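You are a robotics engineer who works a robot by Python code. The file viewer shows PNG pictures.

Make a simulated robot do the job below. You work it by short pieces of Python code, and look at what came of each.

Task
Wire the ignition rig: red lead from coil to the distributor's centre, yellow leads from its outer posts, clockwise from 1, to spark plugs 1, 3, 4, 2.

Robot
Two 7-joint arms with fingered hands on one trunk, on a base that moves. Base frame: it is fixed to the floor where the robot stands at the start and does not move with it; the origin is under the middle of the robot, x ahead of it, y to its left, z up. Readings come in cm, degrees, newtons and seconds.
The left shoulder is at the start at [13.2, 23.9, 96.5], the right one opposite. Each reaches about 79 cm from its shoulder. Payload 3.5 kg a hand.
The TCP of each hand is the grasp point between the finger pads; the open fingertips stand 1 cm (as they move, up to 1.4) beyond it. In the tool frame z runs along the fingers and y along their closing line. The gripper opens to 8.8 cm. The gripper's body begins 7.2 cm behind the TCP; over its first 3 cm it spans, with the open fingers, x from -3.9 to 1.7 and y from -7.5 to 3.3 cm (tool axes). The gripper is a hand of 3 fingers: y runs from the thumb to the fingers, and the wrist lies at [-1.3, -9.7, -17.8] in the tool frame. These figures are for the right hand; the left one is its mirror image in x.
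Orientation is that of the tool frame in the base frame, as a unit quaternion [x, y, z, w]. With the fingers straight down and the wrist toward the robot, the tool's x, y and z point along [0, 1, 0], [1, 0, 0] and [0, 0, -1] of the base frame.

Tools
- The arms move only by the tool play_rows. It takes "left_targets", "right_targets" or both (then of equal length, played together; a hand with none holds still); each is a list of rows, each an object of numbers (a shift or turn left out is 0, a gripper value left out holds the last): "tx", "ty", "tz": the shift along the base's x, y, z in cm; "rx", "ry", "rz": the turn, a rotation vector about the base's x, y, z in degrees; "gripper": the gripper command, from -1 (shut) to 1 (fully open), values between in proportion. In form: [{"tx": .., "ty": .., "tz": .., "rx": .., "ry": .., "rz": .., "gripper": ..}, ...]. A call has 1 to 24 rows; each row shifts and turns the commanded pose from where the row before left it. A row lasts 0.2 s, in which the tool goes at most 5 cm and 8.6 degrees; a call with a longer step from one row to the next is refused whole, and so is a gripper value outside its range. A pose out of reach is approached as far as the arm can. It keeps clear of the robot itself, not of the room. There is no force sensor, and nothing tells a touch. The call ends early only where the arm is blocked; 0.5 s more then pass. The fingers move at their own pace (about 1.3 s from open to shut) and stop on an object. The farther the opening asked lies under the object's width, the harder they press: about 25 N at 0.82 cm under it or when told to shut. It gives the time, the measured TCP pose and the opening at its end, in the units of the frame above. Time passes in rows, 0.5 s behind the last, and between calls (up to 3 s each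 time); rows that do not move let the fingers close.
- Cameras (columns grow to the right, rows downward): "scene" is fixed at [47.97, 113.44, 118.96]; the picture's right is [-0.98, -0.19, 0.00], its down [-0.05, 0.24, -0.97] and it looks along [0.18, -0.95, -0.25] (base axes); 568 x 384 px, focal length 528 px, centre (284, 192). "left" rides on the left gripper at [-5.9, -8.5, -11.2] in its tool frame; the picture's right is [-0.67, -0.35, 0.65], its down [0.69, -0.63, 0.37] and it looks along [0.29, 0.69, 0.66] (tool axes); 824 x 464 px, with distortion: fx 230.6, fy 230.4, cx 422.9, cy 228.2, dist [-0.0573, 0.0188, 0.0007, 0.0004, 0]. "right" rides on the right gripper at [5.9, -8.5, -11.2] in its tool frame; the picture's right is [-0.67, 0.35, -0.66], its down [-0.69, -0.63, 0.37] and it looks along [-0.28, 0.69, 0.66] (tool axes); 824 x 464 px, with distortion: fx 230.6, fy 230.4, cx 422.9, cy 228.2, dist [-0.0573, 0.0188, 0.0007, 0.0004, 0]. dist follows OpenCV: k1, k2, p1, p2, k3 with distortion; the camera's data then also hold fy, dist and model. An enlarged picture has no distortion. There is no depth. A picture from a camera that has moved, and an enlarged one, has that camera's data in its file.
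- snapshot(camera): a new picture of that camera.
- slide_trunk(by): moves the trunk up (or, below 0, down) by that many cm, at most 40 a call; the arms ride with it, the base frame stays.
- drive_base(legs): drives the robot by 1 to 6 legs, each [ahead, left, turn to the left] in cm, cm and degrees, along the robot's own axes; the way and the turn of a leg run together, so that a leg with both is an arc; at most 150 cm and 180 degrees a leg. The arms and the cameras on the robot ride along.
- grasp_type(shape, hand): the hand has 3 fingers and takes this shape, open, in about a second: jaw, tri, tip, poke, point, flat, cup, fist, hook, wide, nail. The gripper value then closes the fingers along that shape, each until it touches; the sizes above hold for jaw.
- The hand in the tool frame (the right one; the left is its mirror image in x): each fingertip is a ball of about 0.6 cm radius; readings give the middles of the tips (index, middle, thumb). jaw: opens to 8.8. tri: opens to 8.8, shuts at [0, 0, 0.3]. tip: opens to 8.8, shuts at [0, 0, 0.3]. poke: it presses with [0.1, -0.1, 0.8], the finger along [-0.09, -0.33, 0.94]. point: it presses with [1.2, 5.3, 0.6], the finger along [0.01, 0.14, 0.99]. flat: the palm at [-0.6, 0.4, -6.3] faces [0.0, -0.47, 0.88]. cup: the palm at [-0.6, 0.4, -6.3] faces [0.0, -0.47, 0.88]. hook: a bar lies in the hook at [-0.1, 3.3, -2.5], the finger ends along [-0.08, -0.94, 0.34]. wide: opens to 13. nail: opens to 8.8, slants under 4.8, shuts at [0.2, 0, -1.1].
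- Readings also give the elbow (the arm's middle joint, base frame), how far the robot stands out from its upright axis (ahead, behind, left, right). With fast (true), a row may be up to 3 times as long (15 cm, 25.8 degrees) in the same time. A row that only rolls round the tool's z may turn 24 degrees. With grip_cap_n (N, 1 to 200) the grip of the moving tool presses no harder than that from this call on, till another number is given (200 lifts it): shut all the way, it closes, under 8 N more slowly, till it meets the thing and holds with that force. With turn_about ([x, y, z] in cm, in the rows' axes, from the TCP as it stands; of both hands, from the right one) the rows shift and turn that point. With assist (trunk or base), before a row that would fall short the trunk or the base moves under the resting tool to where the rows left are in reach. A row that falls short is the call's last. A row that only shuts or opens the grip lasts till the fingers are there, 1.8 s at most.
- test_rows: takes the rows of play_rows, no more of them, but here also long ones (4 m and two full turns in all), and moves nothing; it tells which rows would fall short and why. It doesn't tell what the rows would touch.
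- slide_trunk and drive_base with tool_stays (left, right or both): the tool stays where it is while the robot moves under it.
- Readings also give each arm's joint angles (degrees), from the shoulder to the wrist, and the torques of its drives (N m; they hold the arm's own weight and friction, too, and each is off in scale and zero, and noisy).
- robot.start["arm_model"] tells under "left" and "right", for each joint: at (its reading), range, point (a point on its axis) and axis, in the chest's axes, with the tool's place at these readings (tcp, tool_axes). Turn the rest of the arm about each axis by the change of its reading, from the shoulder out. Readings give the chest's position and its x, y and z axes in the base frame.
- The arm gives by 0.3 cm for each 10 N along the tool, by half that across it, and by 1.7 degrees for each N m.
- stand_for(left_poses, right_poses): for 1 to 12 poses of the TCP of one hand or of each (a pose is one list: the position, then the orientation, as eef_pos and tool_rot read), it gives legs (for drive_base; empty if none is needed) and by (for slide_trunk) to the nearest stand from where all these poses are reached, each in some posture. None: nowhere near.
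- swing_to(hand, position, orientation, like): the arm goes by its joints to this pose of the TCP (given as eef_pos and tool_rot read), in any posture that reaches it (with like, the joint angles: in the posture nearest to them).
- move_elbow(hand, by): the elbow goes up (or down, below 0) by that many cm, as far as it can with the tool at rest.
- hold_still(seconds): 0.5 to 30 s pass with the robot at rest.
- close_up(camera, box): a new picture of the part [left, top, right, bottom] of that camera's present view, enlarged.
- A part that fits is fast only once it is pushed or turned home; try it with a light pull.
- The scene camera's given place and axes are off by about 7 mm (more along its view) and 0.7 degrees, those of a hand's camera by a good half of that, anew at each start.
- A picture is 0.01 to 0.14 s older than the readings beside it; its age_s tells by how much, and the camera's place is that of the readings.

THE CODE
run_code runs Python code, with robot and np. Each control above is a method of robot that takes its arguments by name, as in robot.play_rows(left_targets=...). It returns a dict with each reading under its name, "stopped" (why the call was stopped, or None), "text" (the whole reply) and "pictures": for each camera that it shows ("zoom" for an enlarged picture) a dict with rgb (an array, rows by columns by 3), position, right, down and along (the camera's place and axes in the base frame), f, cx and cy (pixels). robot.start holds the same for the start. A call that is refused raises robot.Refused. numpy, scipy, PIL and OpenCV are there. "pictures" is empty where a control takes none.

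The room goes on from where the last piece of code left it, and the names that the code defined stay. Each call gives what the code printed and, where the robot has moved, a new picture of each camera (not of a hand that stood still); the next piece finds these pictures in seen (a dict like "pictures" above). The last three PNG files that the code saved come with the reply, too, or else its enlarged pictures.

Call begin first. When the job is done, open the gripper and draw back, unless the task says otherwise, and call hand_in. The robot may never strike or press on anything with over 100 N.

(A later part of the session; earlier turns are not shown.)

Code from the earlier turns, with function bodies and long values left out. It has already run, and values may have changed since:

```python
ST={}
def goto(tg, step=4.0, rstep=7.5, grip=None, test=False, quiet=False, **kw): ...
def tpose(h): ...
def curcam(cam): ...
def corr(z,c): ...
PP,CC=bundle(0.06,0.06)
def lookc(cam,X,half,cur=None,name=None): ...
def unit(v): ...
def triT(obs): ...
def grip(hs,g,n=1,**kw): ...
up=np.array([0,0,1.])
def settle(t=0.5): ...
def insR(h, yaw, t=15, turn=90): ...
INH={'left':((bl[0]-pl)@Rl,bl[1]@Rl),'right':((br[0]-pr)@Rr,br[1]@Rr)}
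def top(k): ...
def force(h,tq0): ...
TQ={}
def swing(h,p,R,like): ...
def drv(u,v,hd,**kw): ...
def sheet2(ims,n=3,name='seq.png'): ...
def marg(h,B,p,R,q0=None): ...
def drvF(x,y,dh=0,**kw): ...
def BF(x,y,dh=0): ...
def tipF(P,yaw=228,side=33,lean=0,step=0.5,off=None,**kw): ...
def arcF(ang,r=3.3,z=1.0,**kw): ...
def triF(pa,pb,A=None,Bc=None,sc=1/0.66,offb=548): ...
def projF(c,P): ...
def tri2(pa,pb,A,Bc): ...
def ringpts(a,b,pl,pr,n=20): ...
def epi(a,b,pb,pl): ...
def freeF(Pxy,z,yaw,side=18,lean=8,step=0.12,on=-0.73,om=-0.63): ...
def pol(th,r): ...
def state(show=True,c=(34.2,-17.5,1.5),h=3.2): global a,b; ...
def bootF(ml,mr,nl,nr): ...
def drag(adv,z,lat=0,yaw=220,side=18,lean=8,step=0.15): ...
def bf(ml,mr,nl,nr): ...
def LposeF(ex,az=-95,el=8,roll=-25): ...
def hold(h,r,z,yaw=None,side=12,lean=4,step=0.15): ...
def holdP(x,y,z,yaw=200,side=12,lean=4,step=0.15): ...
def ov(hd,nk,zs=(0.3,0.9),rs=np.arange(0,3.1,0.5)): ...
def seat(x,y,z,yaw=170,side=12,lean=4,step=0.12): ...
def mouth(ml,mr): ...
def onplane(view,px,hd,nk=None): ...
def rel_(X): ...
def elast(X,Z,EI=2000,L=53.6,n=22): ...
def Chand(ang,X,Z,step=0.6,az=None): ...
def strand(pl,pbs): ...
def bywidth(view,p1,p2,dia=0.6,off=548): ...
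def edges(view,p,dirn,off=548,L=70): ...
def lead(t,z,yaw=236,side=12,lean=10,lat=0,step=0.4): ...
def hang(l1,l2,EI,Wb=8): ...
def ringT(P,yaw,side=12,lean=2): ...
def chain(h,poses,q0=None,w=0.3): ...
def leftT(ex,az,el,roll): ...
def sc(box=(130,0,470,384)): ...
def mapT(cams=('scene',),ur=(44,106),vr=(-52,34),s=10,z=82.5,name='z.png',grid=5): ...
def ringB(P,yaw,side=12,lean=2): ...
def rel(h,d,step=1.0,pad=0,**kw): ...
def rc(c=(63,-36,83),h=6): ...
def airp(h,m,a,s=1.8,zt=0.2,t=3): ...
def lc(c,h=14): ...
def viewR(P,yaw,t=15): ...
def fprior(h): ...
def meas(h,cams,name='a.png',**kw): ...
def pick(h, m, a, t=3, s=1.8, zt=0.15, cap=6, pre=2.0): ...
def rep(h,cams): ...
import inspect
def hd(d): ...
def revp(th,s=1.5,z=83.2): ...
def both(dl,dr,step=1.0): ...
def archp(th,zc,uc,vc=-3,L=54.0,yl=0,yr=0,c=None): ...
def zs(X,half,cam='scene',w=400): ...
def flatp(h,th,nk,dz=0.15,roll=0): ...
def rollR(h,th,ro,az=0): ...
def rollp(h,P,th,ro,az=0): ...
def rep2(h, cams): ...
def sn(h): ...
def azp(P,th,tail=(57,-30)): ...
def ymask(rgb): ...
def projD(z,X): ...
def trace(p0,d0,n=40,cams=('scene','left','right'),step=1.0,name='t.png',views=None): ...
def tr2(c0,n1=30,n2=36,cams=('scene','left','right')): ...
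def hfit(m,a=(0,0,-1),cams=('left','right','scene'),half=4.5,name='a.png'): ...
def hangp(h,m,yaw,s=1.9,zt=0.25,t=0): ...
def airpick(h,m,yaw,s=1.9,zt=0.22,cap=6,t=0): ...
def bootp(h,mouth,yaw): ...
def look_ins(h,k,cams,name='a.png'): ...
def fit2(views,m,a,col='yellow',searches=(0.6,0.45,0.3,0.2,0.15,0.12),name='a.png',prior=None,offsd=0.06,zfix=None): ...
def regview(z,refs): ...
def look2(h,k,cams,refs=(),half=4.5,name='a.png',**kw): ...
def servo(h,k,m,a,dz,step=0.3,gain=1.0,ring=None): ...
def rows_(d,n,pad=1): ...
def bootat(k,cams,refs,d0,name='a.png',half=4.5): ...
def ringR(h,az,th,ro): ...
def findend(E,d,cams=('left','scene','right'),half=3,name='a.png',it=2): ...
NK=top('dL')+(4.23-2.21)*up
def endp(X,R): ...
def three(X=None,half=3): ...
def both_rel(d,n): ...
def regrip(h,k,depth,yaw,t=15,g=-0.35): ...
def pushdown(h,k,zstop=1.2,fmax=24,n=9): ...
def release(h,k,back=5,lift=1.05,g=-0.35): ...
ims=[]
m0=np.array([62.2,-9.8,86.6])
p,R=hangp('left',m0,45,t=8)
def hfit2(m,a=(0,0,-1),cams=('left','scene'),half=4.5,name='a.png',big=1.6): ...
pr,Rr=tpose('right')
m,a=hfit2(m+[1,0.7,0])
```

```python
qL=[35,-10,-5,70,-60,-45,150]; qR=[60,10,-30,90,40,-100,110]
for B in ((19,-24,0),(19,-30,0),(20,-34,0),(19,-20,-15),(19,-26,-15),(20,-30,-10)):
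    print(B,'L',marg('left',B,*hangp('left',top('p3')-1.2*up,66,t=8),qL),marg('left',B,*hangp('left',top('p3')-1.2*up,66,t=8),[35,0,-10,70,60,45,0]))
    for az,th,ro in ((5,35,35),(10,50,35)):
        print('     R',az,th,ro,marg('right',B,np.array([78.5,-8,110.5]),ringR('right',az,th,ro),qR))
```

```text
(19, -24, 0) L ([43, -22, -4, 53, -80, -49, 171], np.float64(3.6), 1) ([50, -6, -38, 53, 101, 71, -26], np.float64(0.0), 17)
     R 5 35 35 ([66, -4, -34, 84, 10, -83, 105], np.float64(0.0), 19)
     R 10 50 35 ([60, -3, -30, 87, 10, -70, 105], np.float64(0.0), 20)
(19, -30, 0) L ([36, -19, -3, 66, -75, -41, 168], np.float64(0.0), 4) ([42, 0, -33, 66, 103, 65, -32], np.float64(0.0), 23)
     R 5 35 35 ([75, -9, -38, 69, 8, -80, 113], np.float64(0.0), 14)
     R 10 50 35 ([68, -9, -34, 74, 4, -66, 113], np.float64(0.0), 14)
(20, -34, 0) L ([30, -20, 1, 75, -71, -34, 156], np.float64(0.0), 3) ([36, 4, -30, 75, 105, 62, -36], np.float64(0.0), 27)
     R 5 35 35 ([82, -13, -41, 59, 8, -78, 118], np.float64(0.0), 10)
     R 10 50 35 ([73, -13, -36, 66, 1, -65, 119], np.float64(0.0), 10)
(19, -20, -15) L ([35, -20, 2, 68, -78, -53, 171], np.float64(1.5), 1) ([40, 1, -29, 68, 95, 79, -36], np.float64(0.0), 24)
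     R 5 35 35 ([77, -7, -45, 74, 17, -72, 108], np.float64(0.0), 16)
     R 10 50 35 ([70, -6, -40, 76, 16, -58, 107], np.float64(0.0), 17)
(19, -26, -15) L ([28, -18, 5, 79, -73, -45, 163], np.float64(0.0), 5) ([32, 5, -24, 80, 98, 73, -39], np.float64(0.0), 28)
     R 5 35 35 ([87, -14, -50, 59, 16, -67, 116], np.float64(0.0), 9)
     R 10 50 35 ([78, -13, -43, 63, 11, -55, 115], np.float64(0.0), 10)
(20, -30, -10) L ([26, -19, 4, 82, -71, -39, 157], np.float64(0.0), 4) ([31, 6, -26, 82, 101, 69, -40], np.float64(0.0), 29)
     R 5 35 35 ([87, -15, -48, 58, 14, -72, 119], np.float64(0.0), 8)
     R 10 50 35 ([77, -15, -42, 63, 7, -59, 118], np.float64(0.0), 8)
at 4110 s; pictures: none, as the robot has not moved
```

```python
pg,Rg=hangp('left',m,55,t=10)
pre=(pg-6*Rg[:,2]+[0,0,6],Rg)
q=chain('left',[pre,(pg,Rg),(pg+[2,-2,8],Rg)],q0=[-10,15,-30,120,120,45,-30])
for B,P_,y in (((17,-22,0),(70,-15,96),60),((19,-28,0),(75,-20,96),64),((19,-28,0),(85.4,-26.8,94),66)):
    print(marg('left',B,np.array(P_,float),insR('left',y,10),q))
```

```text
[59. -6. 94.] [10, 26, -48, 128, 106, 79, -53] 0.0 m 16
[ 64. -10.  87.] [13, 17, -47, 105, 102, 67, -38] 0.0 m 39
[ 66. -12.  95.] [22, 15, -45, 113, 110, 78, -55] 0.0 m 31
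([23, 14, -40, 112, 110, 80, -58], np.float64(0.0), 32)
([26, 11, -36, 106, 109, 79, -57], np.float64(0.0), 34)
([45, -2, -33, 68, 106, 70, -40], np.float64(0.0), 21)
at 4110 s; pictures: none, as the robot has not moved
```

```python
goto({'left':(np.array([55,4,96.]),insR('left',45,10))},step=3,quiet=True)
goto({'left':(np.array([58,20,102.]),insR('left',55,10))},step=3)
swing('left',np.array([58,20,102.]),insR('left',62,10),[10,40,-40,128,100,70,-50])
goto({'left':(np.array([57,2,96.]),Rg)},step=3); goto({'left':(pg-5*Rg[:,2]+[0,0,1.5],Rg)},step=2); settle(1)
m,a=hfit2(m)
```

```text
left at [ 57.93  20.1  101.68] err [-0.07  0.1  -0.32] rot err 0.32 q [-20.  50.  11. 137.   9. -38. 147.] elb [11. 32. 99.] w 3.09
ik [-17.  79.  -7. 140. 135.  64. -15.] 0.0 [ 16.83  38.08 110.91]
None [-17.0, 80.1, -7.6, 140.4, 134.1, 65.2, -14.1] [ 57.92  20.02 101.9 ] [ 16.92  38.36 111.82]
left at [57.19  1.97 95.93] err [ 0.19 -0.03 -0.07] rot err 0.20 q [  5.  45. -42. 139. 114.  79. -46.] elb [22. 28. 94.] w 3.06
left at [59.56 -6.69 89.18] err [-0.11  0.02  0.12] rot err 0.24 q [ 11.  27. -51. 119. 102.  76. -42.] elb [24. 20. 89.] w 3.06
   fit n [45, 64] med 0.018 off [[-0.15, 0.01], [-0.01, -0.05]]
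mouth [63.84 -9.59 84.77] axis [-0.01  0.01 -1.  ]
at 4121 s; pictures: scene, left, a.png
```

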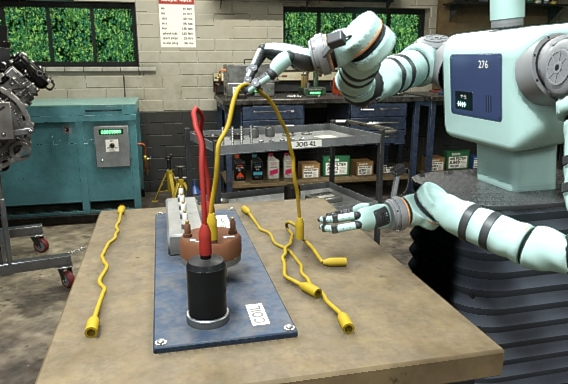

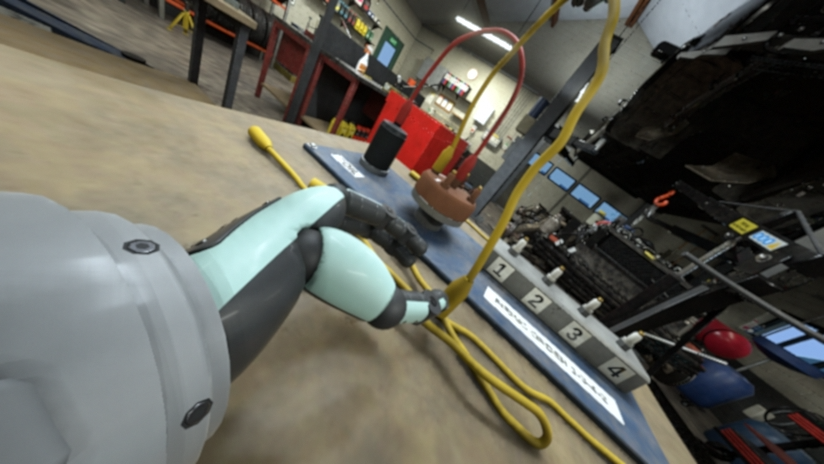

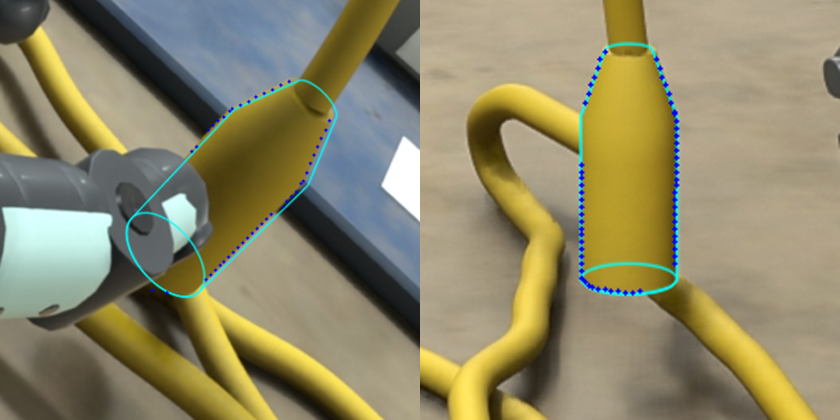

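```python
src=inspect.getsource(fit2).replace("np.tile(o2.ravel()/offsd*0.7,2)","np.tile((o2/np.reshape(offsd,(-1,1))).ravel()*0.7,4)").replace("offsd=0.06","offsd=0.04"); exec(src)
def hfitH(h,m,other='scene',name='a.png',a=(0,0,-1)):
    vs=[lookc(c,np.array(m)-2*unit(a),3.8) for c in ([h,other] if isinstance(other,str) else [h]+list(other))]
    m,a=fit2(vs,m,a,name=name,offsd=[0.01]+[0.12]*(len(vs)-1),searches=(0.8,0.6,0.4,0.25,0.15,0.12)); print('mouth',np.round(m,2),'axis',np.round(a,3)); return m,a
pg,Rg=hangp('left',m,55,t=8)
goto({'left':(pg-2*Rg[:,2],Rg)},step=1); settle(1)
m,a=hfitH('left',m)
airpick('left',m,55,t=8,s=1.85)
m,a,vs=look2('left','p3',['left','scene'],name='b.png',offsd=[0.01,0.12])
```

```text
left at [62.1  -8.28 87.19] err [0.08 0.03 0.21] rot err 0.24 q [ 14.  24. -52. 109. 100.  73. -34.] elb [26. 18. 89.] w 3.06
   fit n [45, 51] med 0.013 off [[-0.0, 0.0], [0.25, -0.26]]
mouth [64.05 -9.66 84.64] axis [-0.01 -0.01 -1.  ]
err [ 0.01 -0.02 -0.05]
w 1.35 [[-0.51, 1.22, 0.2], [1.0, 1.2, 0.25], [-0.03, -1.34, 0.19]]
    left []
    scene []
   fit n [38, 22] med 0.015 off [[0.0, 0.0], [0.09, -0.09]]
   INH [ 1.65 -0.28  0.27] [ 0.98 -0.1   0.14]
   (s, outward offset) idx/mid/thumb [(2.28, -0.26), (0.79, -0.1), (1.55, -0.15)] t=8 w 1.35 [[-0.51, 1.22, 0.2], [1.0, 1.2, 0.25], [-0.03, -1.34, 0.19]]
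mouth-top [-21.72  17.01  -5.98] axis [-0.06 -0.09 -0.99]
at 4128 s; pictures: scene, left, a.png, b.png
```

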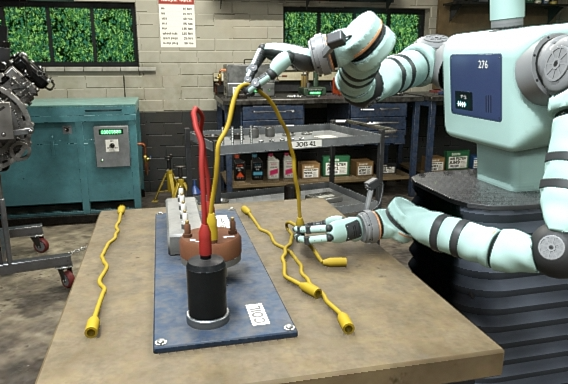

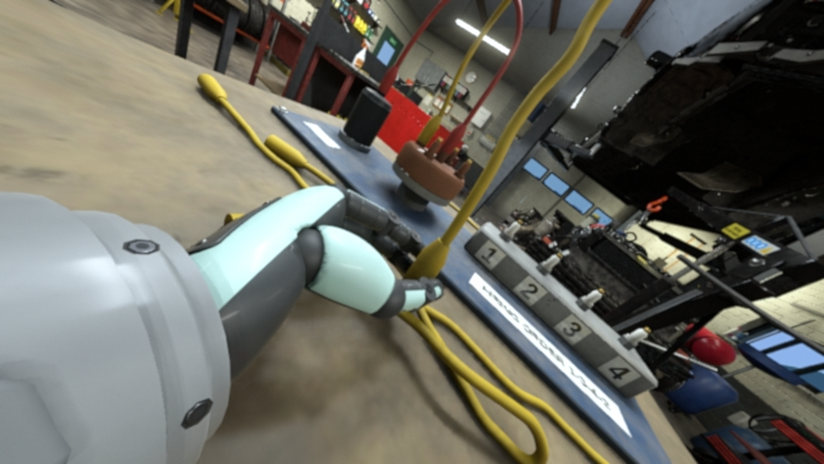

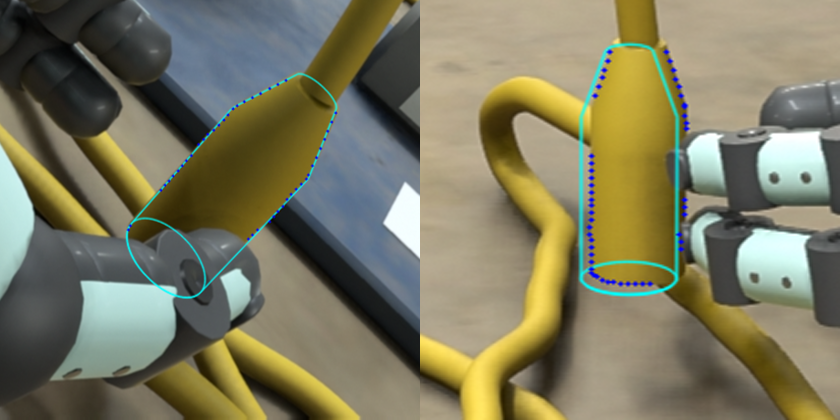

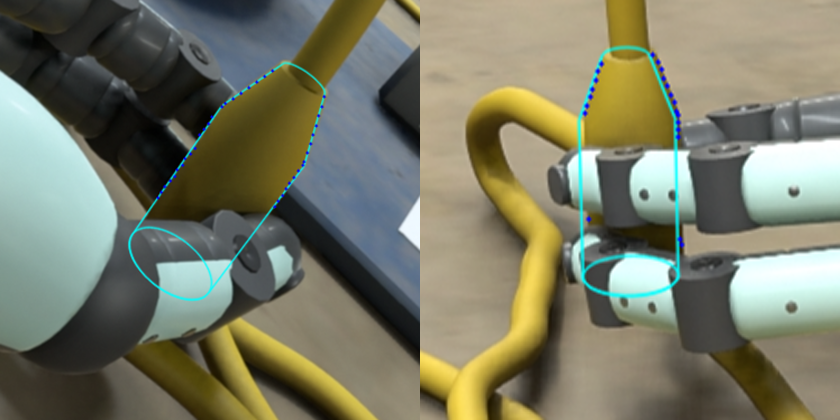

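```python
def slack(): 
    p,R=tpose('left'); m_,a_=INH['left']; nk=p+R@(m_-4.23*a_); pr=tpose('right')[0]; print('to dL %.1f to tail %.1f'%(np.linalg.norm(pr-NK),np.linalg.norm(pr-nk)),ST['left_fingertips'])
s1={'left':(np.array([65,-14,90.]),insR('left',57,8)),'right':(np.array([76,-3,113.3]),ringR('right',-20,30,35))}
s2={'left':(np.array([67,-19,93.]),insR('left',60,8)),'right':(np.array([76.5,-5,112.3]),ringR('right',-8,33,35))}
chain('left',[s1['left'],s2['left']]); chain('right',[s1['right'],s2['right']])
goto(s1,step=0.8,rstep=2.5,quiet=True); slack(); goto(s2,step=0.8,rstep=2.5); slack()
ims=[]; sn('left'); zs(NK,3); sheet2(ims,2,'a.png')
```

```text
[ 65. -14.  90.] [18, 10, -48, 102, 98, 74, -43] 0.0 m 33
[ 67. -19.  93.] [28, 1, -50, 95, 95, 84, -48] 0.0 m 24
[ 76.  -3. 113.] [74, -15, -26, 71, -4, -106, 117] 0.0 m 8
[ 76.  -5. 112.] [66, -7, -28, 84, 4, -95, 107] 0.0 m 16
to dL 20.5 to tail 26.1 [[-0.51, 1.22, 0.2], [1.0, 1.2, 0.25], [-0.03, -1.34, 0.19]]
left at [ 66.95 -18.98  92.99] err [-0.05  0.02 -0.01] rot err 0.43 q [ 28.   3. -51.  96.  96.  86. -49.] elb [33.  6. 89.] w 1.27
right at [ 76.36  -5.28 112.44] err [-0.14 -0.28  0.14] rot err 0.51 q [  85.   15.  -58.   86.   36. -104.  142.] elb [ 51. -36. 113.] w 0.03
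to dL 20.7 to tail 23.6 [[-0.55, 1.14, 0.35], [0.92, 1.18, 0.26], [-0.03, -1.34, 0.19]]
at 4133 s; pictures: scene, right, left, a.png
```

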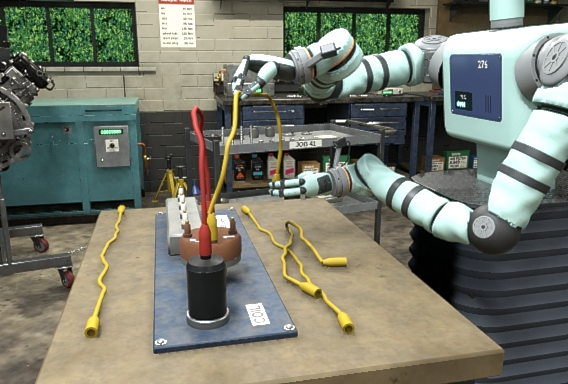

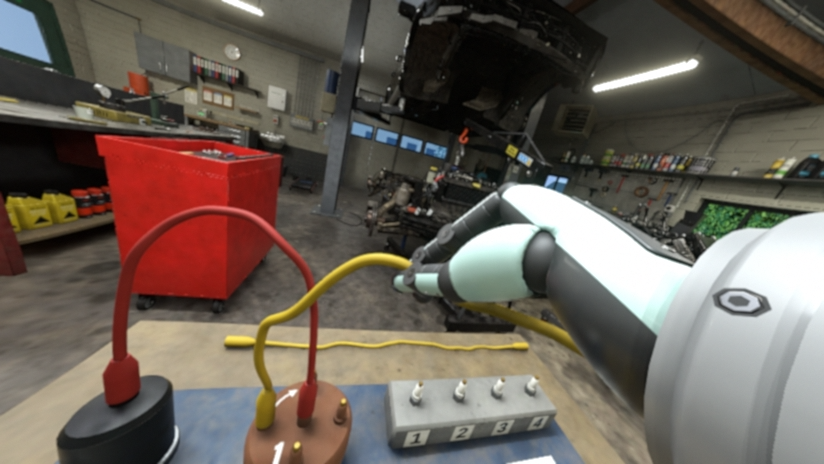

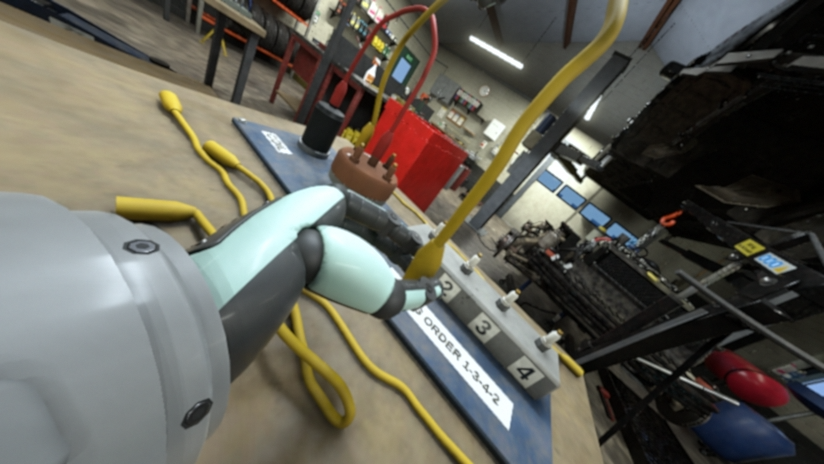

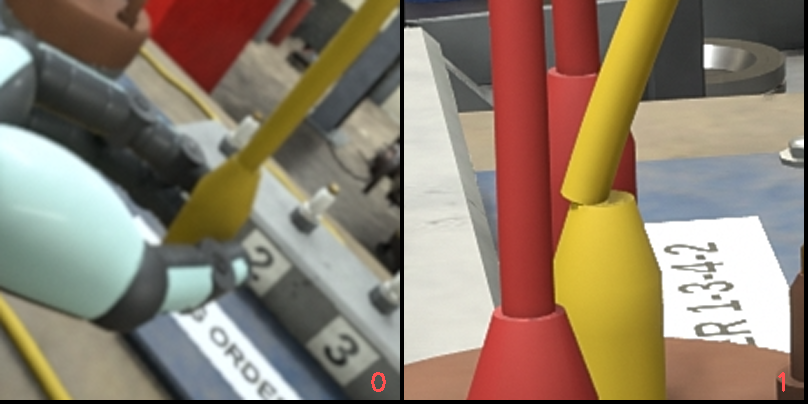

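```python
s3={'left':(np.array([70,-22,93.]),insR('left',62,8)),'right':(np.array([77,-5.5,112.2]),ringR('right',0,35,35))}
goto(s3,step=0.8,rstep=2.5,quiet=True); slack()
drv(19,-27,0,tool_stays='both'); slack()
s4={'left':(np.array([78,-26,94.]),insR('left',66,8)),'right':(np.array([78,-6,111.8]),ringR('right',5,35,35))}
goto(s4,step=0.9,rstep=2.5); slack()
m,a,vs=look2('left','p3',['left','scene','right'],name='b.png',offsd=[0.02,0.1,0.1])
```

```text
to dL 20.3 to tail 24.3 [[-0.55, 0.89, 0.32], [0.87, 1.1, 0.34], [-0.08, -1.17, 0.27]]
base [ 19.6 -26.4   0. ] None
to dL 20.3 to tail 24.3 [[-0.55, 0.89, 0.32], [0.87, 1.1, 0.34], [0.1, -1.3, 0.19]]
left at [ 77.94 -26.    94.01] err [-0.06 -0.    0.01] rot err 0.14 q [ 40.   7. -48.  87. 103.  89. -44.] elb [42. -4. 92.] w 0.0
right at [ 77.7   -5.88 111.93] err [-0.3   0.12  0.13] rot err 0.38 q [ 90.   6. -61.  76.  32. -86. 136.] elb [ 55. -42. 114.] w 0.03
to dL 20.3 to tail 25.2 [[-0.59, 0.13, 0.28], [1.05, -0.08, 0.41], [0.1, -0.34, 0.35]]
    left []
    scene []
    right []
numpy/_core/fromnumeric.py:3860: RuntimeWarning: Mean of empty slice.
  return _methods._mean(a, axis=axis, dtype=dtype,
numpy/_core/_methods.py:144: RuntimeWarning: invalid value encountered in scalar divide
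  ret = ret.dtype.type(ret / rcount)
   fit n [] med nan off [[0.0, 0.0], [0.0, 0.0], [0.0, 0.0]]
   INH [ 1.65 -0.15  0.27] [ 0.99 -0.    0.14]
   (s, outward offset) idx/mid/thumb [(2.21, -0.33), (0.57, -0.23), (1.52, -0.3)] t=8 w 0.0 [[-0.59, 0.13, 0.28], [1.05, -0.08, 0.41], [0.1, -0.34, 0.35]]
mouth-top [-7.55  0.65  1.55] axis [ 0.01 -0.   -1.  ]
at 4143 s; pictures: scene, right, left, b.png
```

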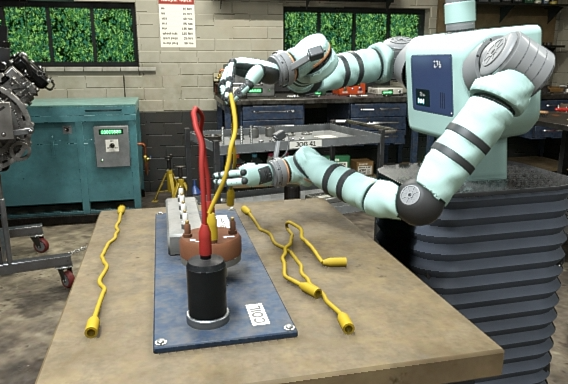

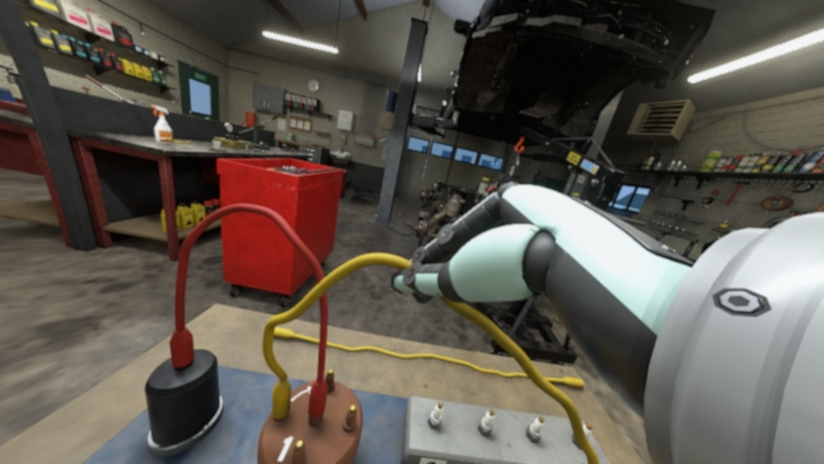

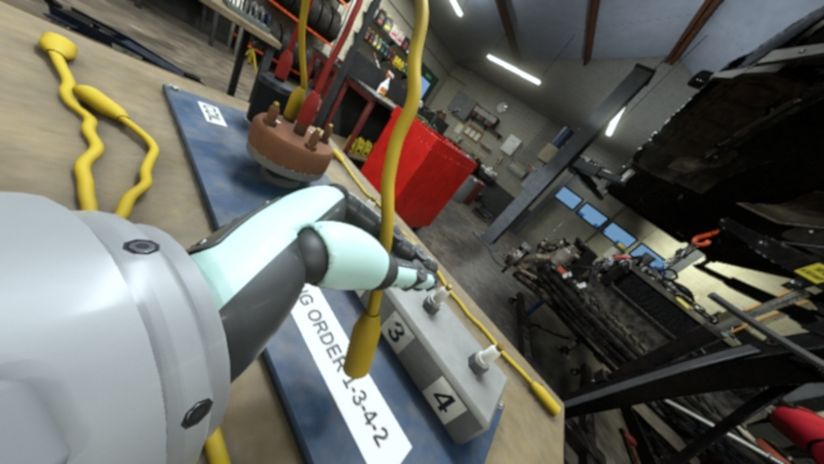

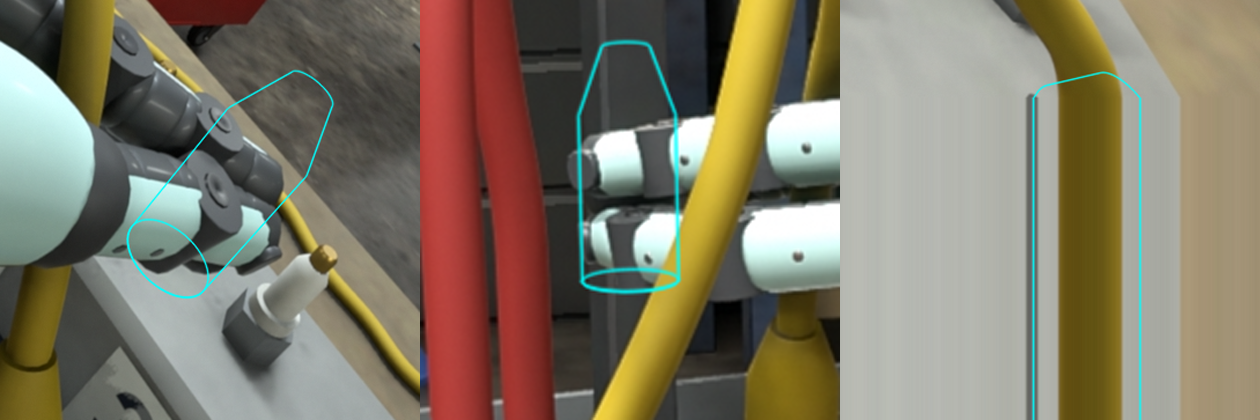

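```python
p,R=tpose('left')
m,a=hfitH('left',[74.8,-25,87.3]); print('in tool',np.round((m-p)@R,2),np.round(a@R,2))
nk=m-4.23*a
vs=[corr(curcam(c),CC[c]) for c in ('scene','left','right')]
A_=trace(nk,-a,n=28,views=vs,name='b.png'); print(np.round(A_[::4],1).tolist()); print(np.round((A_[:7]-p)@R,1).tolist())
```

```text
fit n [13, 55] med 0.025 off [[0.0, -0.0], [0.23, 0.12]]
mouth [ 75.18 -27.9   87.24] axis [ 0.05 -0.22 -0.97]
in tool [ 6.94 -2.84 -0.81] [ 0.95 -0.19  0.27]
[[75.0, -26.9, 91.4], [73.0, -26.8, 94.3], [70.2, -28.0, 96.8], [67.3, -29.5, 99.1], [64.8, -30.3, 102.0], [62.2, -31.3, 104.9], [59.5, -32.2, 107.8], [56.9, -33.2, 110.7]]
[[2.9, -2.1, -1.9], [2.3, -1.5, -2.4], [1.5, -1.6, -3.0], [0.8, -2.1, -3.6], [0.3, -2.7, -4.2], [-0.3, -3.2, -4.8], [-0.8, -3.8, -5.4]]
at 4144 s; pictures: a.png, b.png
```

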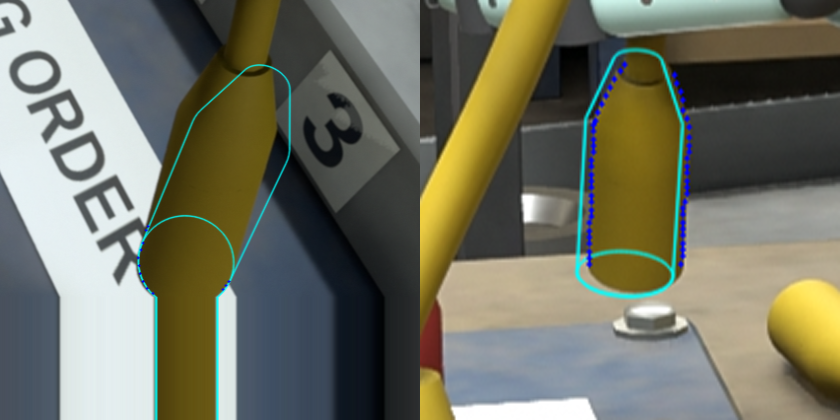

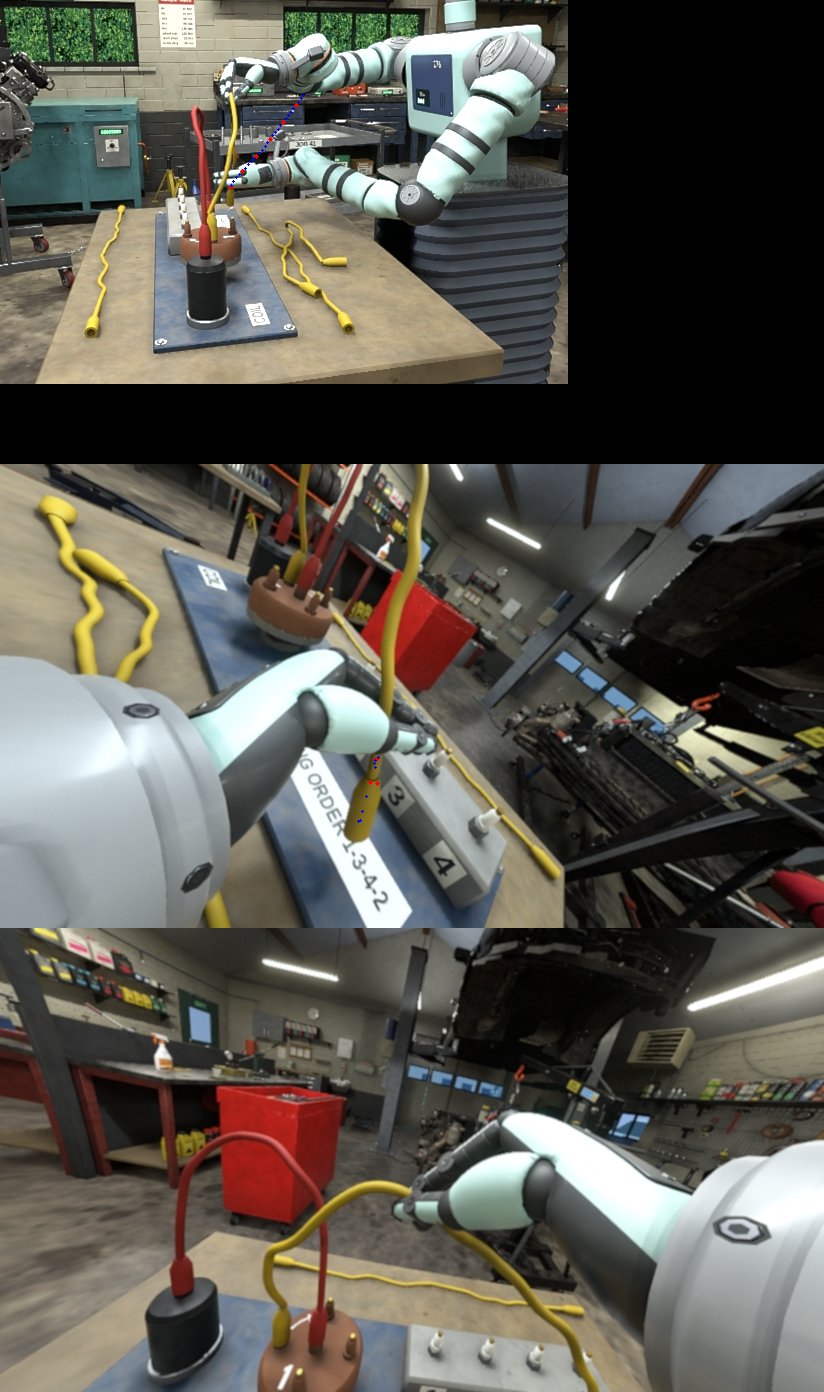

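```python
vL,vS=corr(curcam('left'),CC['left']),corr(curcam('scene'),CC['scene'])
m1,e1=triT([(vL,np.array([356,372.])),(vS,np.array([231,205.]))]); n1,e2=triT([(vL,np.array([372,316.])),(vS,np.array([231,191.]))]); print(m1,e1,n1,e2)
m,a=hfitH('left',m1,a=unit(m1-n1)); print('in tool',np.round((m-p)@R,2),np.round(a@R,2))
nk=m-4.23*a
A_=trace(nk-6*a,-a+[0,0.3,0],n=22,views=vs,name='b.png'); print(np.round(A_[::3],1).tolist()); print(np.round((nk-p)@R,1),np.round((A_[:3]-p)@R,1).tolist())
```

```text
[ 74.87 -28.14  87.22] [0.07 0.07] [ 75.05 -26.45  90.89] [0.13 0.13]
   fit n [83, 82] med 0.019 off [[-0.0, -0.0], [0.23, -0.26]]
mouth [ 75.18 -27.92  87.24] axis [ 0.02 -0.37 -0.93]
in tool [ 6.95 -2.86 -0.8 ] [ 0.9  -0.33  0.29]
[[75.0, -24.2, 96.8], [74.5, -22.1, 98.8], [75.1, -20.9, 101.4], [74.9, -19.0, 103.7], [75.6, -17.1, 105.9], [75.9, -14.7, 107.5], [76.3, -12.2, 109.2], [76.8, -9.7, 110.7]]
[ 3.1 -1.5 -2. ] [[-2.2, 0.5, -3.8], [-2.6, 1.0, -4.5], [-3.3, 1.6, -5.0]]
at 4144 s; pictures: a.png, b.png
```

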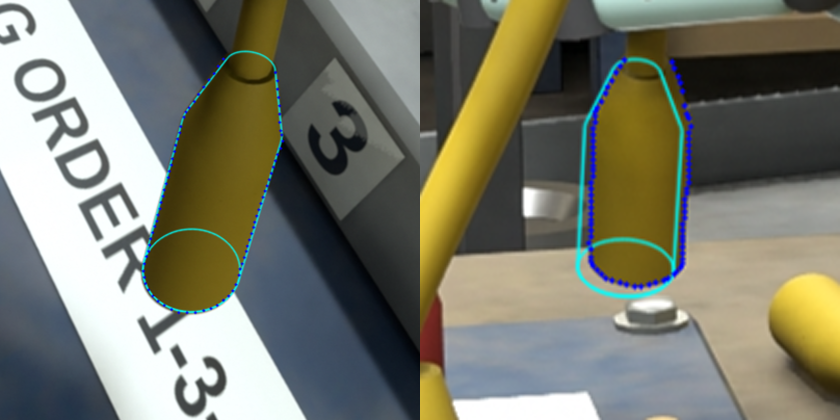

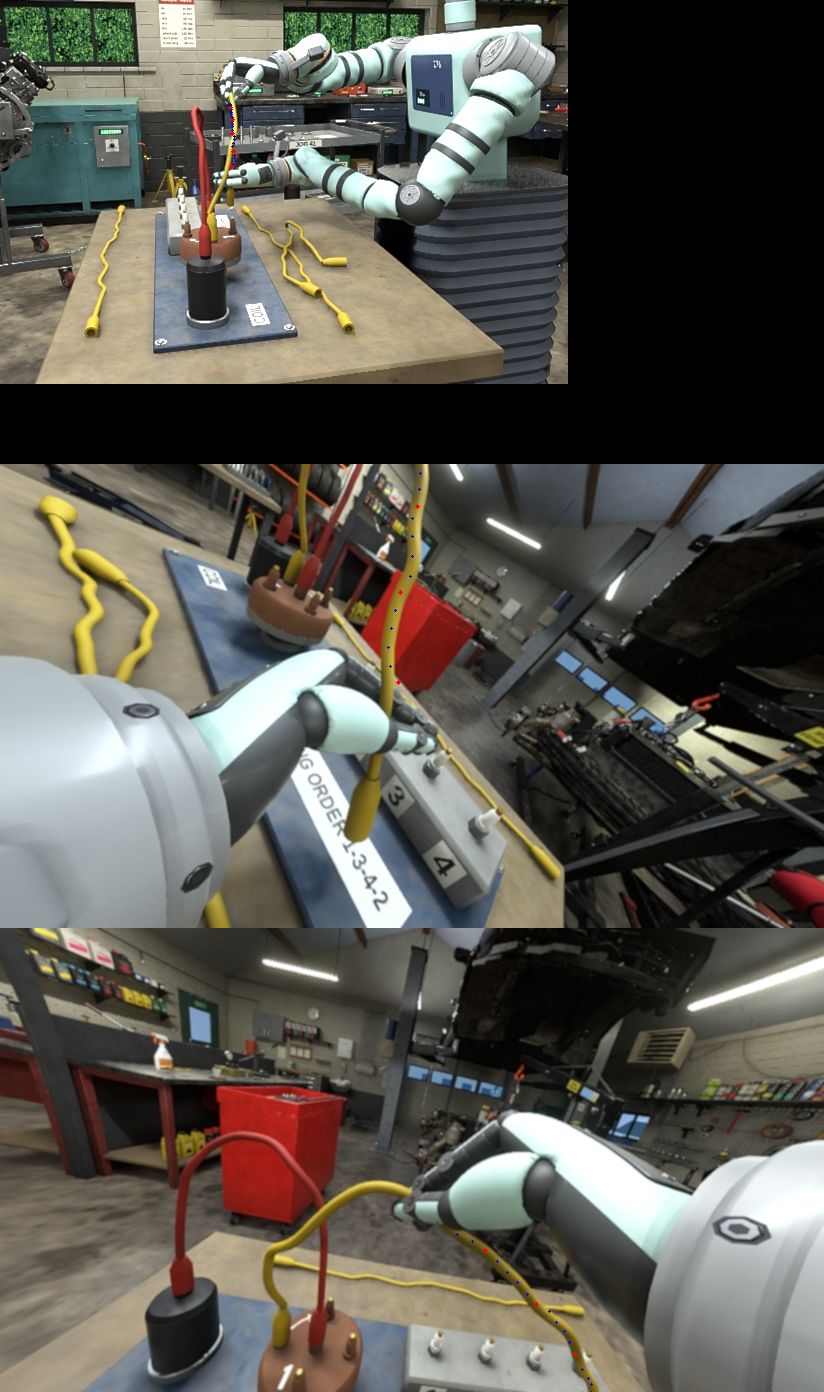

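```python
grip('left',-0.25,2)
p,R=tpose('left'); goto({'left':(p-8*R[:,2],R)},step=1,quiet=True)
tg=(np.array([78.5,-6.0,112.3]),ringR('right',15,35,35)); chain('right',[tg,(np.array([81,-6.5,112.3]),ringR('right',25,35,35))])
goto({'right':tg},step=0.5,rstep=1.5); settle(4); print(np.linalg.norm(tpose('right')[0]-NK))
ims=[]; zs(NK,3); zs([78,-27,91],8,'left'); zs([78,-27,91],8); sheet2(ims,3,'b.png')
m,a=hfit2(m+[4,0,0.3],a,big=2.2)
```

```text
[ 78.  -6. 112.] [75, -2, -38, 76, 19, -73, 102] 0.0 m 21
[ 81.  -6. 112.] [79, 5, -41, 70, 30, -55, 90] 0.0 m 28
right at [ 78.76  -5.97 112.16] err [ 0.26  0.03 -0.14] rot err 0.42 q [ 91.  12. -63.  77.  32. -71. 127.] elb [ 55. -44. 115.] w 0.03
20.33920756965268
   fit n [48] med 0.020 off [[-0.0, -0.0], [0.0, -0.0]]
mouth [  70.11 -112.47   67.04] axis [ 0.23 -0.51 -0.83]
at 4154 s; pictures: scene, right, left, b.png, a.png
```

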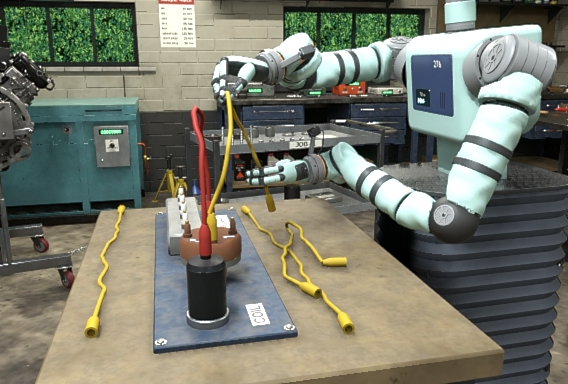

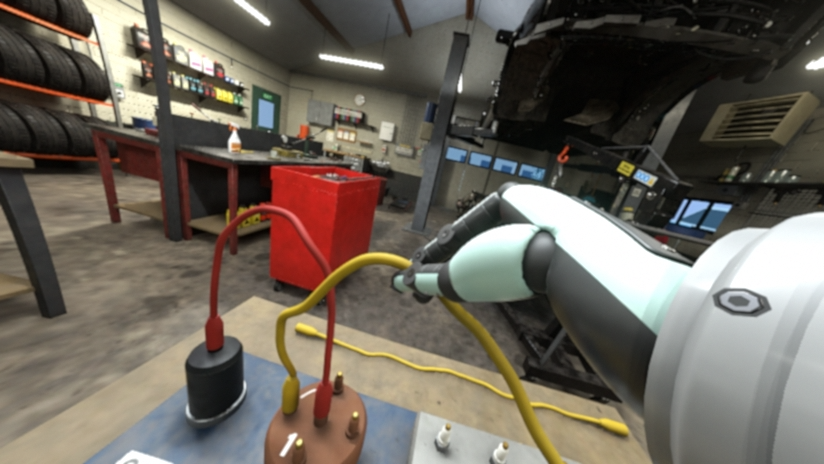

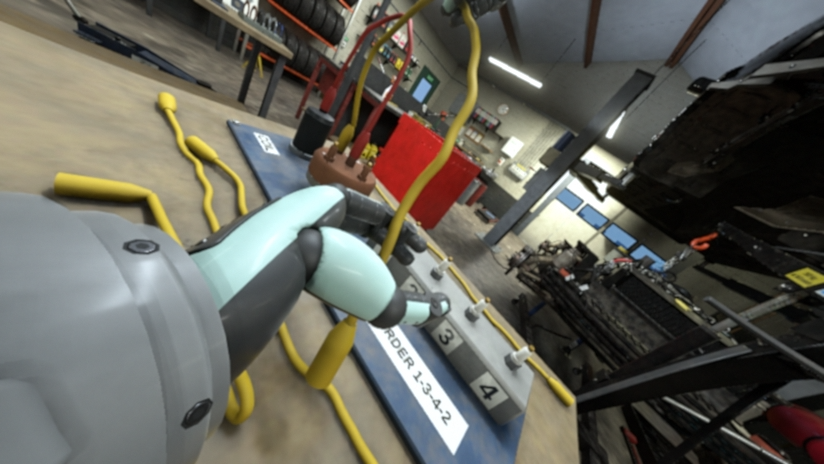

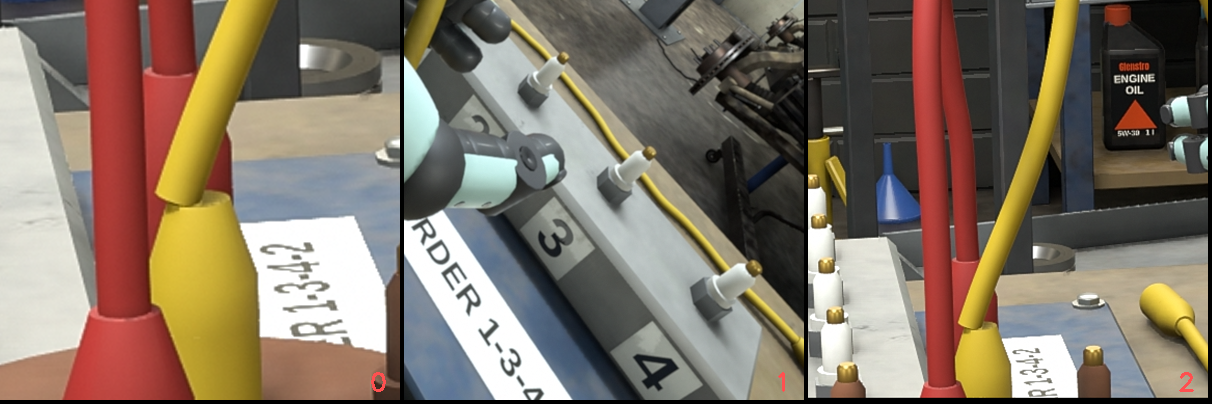

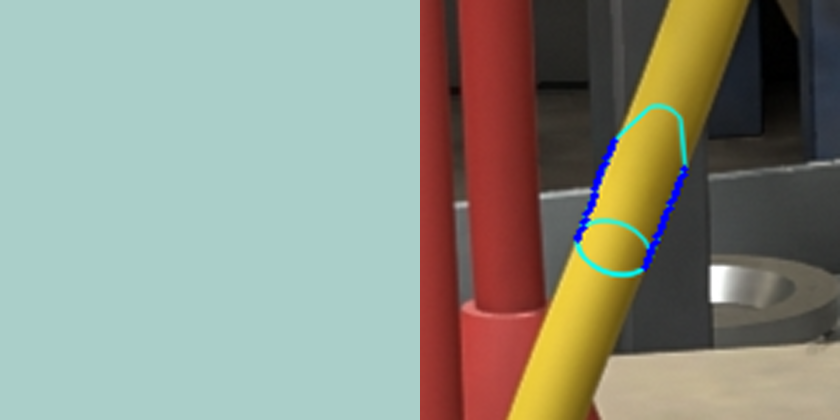

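```python
ims=[]; TQ['right']=np.array(ST['right_joint torques']); zs(NK,2.5)
for i in range(5):
    rel('right',[0,0.1,0.6],step=0.2); zs(NK,2.5); print(round(np.linalg.norm(tpose('right')[0]-NK),2),np.round(force('right',TQ['right']),1))
    if force('right',TQ['right'])[2]>2.5: break
sheet2(ims,3,'b.png')
```

```text
20.77 [ 1.6  2.  -0.3]
21.41 [-0.3 -1.   0.2]
21.73 [-1.7 -2.5  2.1]
22.13 [0.9 0.3 3.5]
at 4159 s; pictures: scene, right, b.png
```

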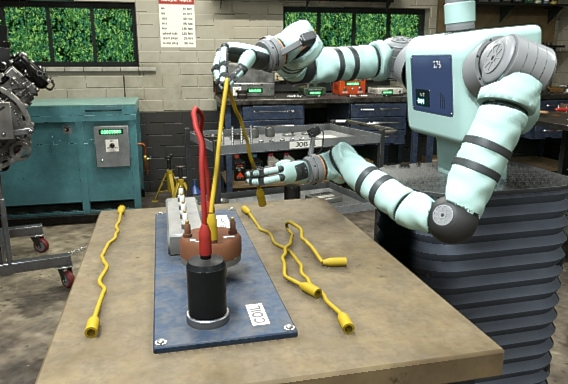

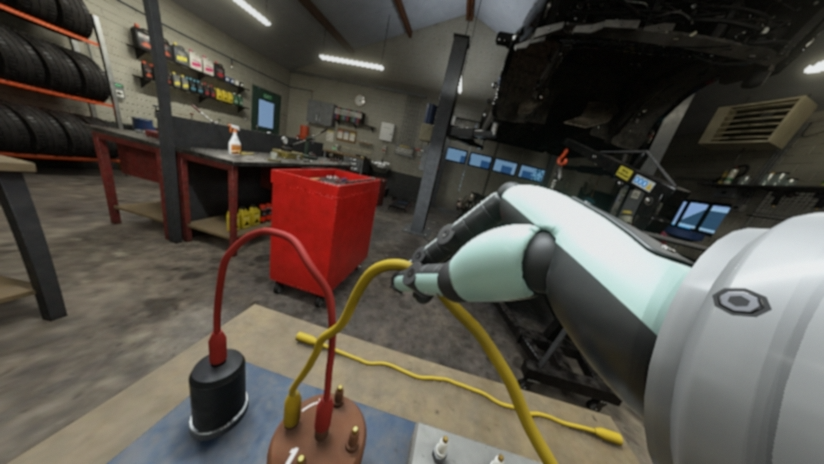

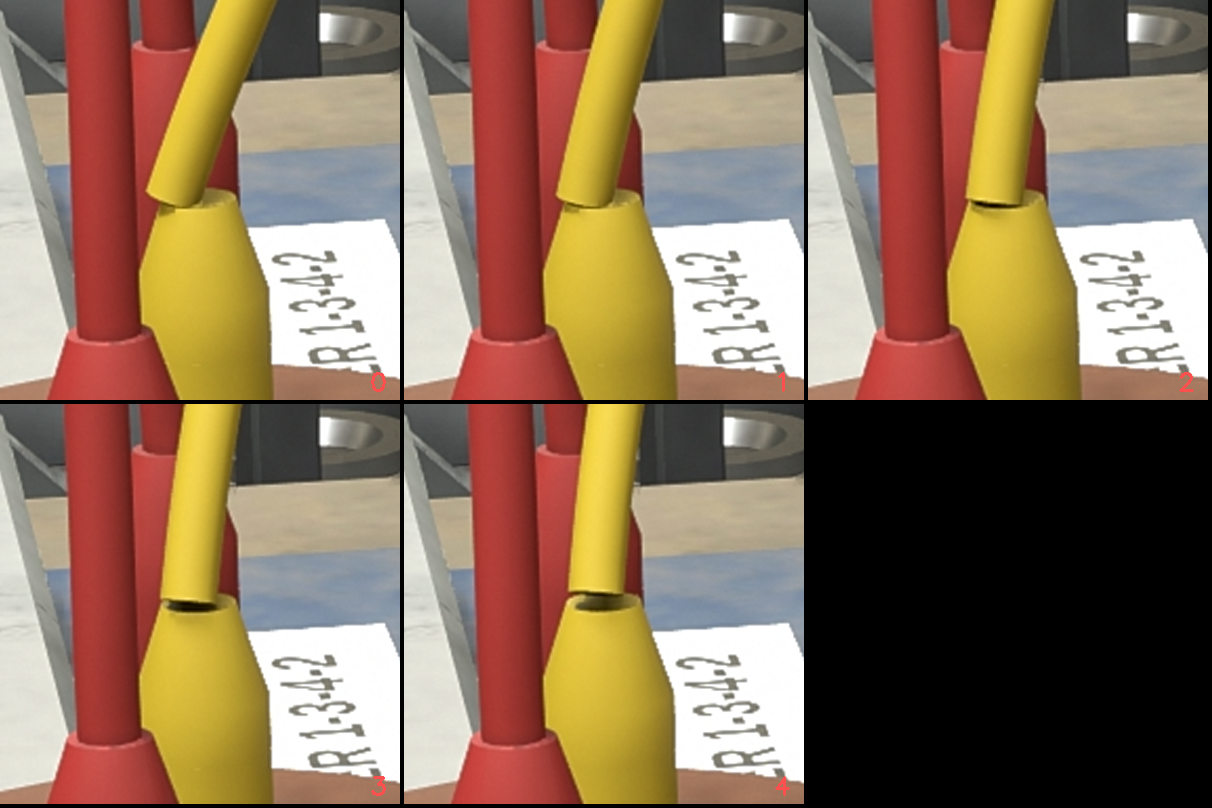

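```python
rel('right',[0,-0.4,-1.7],step=0.3); print(np.linalg.norm(tpose('right')[0]-NK))
ims=[]
p,R=tpose('left')
goto({'left':(p+[3,3,0],R)},step=0.7,quiet=True); settle(1); sn('left'); zs([72,-23,91],8)
grip('left',0.2,2)
p,R=tpose('left'); goto({'left':(p-6*R[:,2]+1.0*R[:,1],R)},step=0.7,quiet=True); settle(3); sn('left'); zs([72,-23,91],8)
sheet2(ims,4,'b.png')
```

```text
20.9682489351024
at 4171 s; pictures: scene, right, left, b.png
```

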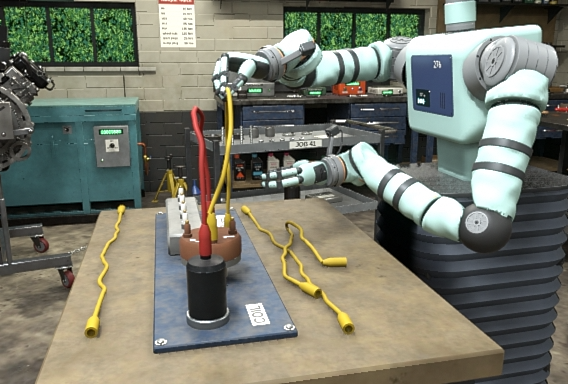

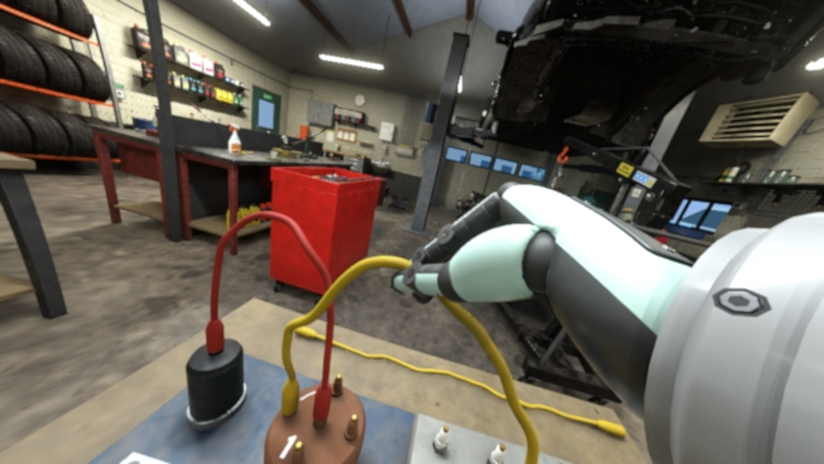

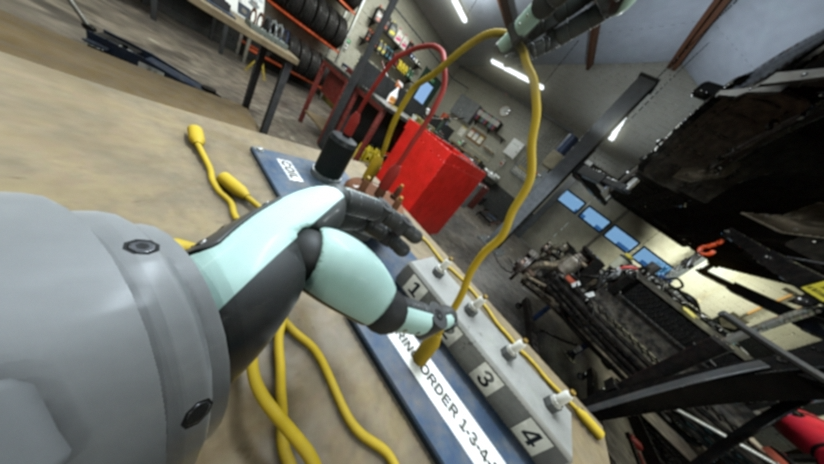

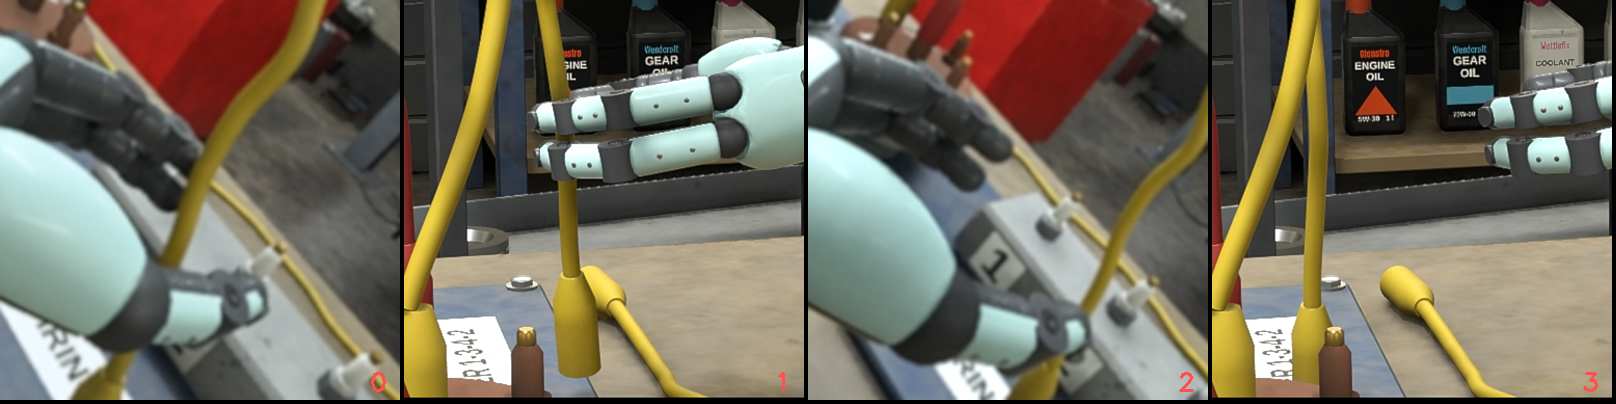

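```python
grip('left',-0.3,1)
goto({'left':(np.array([71.5,-17.5,91.]),insR('left',72,5))},step=1.2); settle(1)
vs=[corr(curcam(c),CC[c]) for c in ('scene','left','right')]
pr=tpose('right')[0]; A_=trace(pr+[0,-1.2,0.4],[0,-0.8,-0.5],n=32,views=vs,name='b.png'); print(np.round(A_[::3],1).tolist())
m,a=hfitH('left',A_[-1]+[0,0,-1],a=unit(A_[-1]-A_[-5]))
```

```text
left at [ 71.39 -17.54  90.99] err [-0.11 -0.04 -0.01] rot err 0.31 q [ 25.  16. -50. 101.  92.  94. -41.] elb [36.  3. 89.] w 3.1
[[78.5, -7.4, 113.1], [77.5, -9.6, 111.6], [77.1, -11.9, 109.8], [76.9, -13.7, 107.4], [76.8, -15.6, 105.1], [76.5, -16.7, 102.4], [76.6, -17.6, 99.5], [76.7, -17.5, 96.5], [76.9, -18.3, 93.7], [76.4, -19.2, 90.9], [76.4, -20.0, 88.1]]
   fit n [46, 26] med 0.014 off [[0.0, 0.0], [0.77, -1.8]]
mouth [ 77.04 -20.44  83.58] axis [ 0.03 -0.14 -0.99]
at 4175 s; pictures: scene, left, b.png, a.png
```

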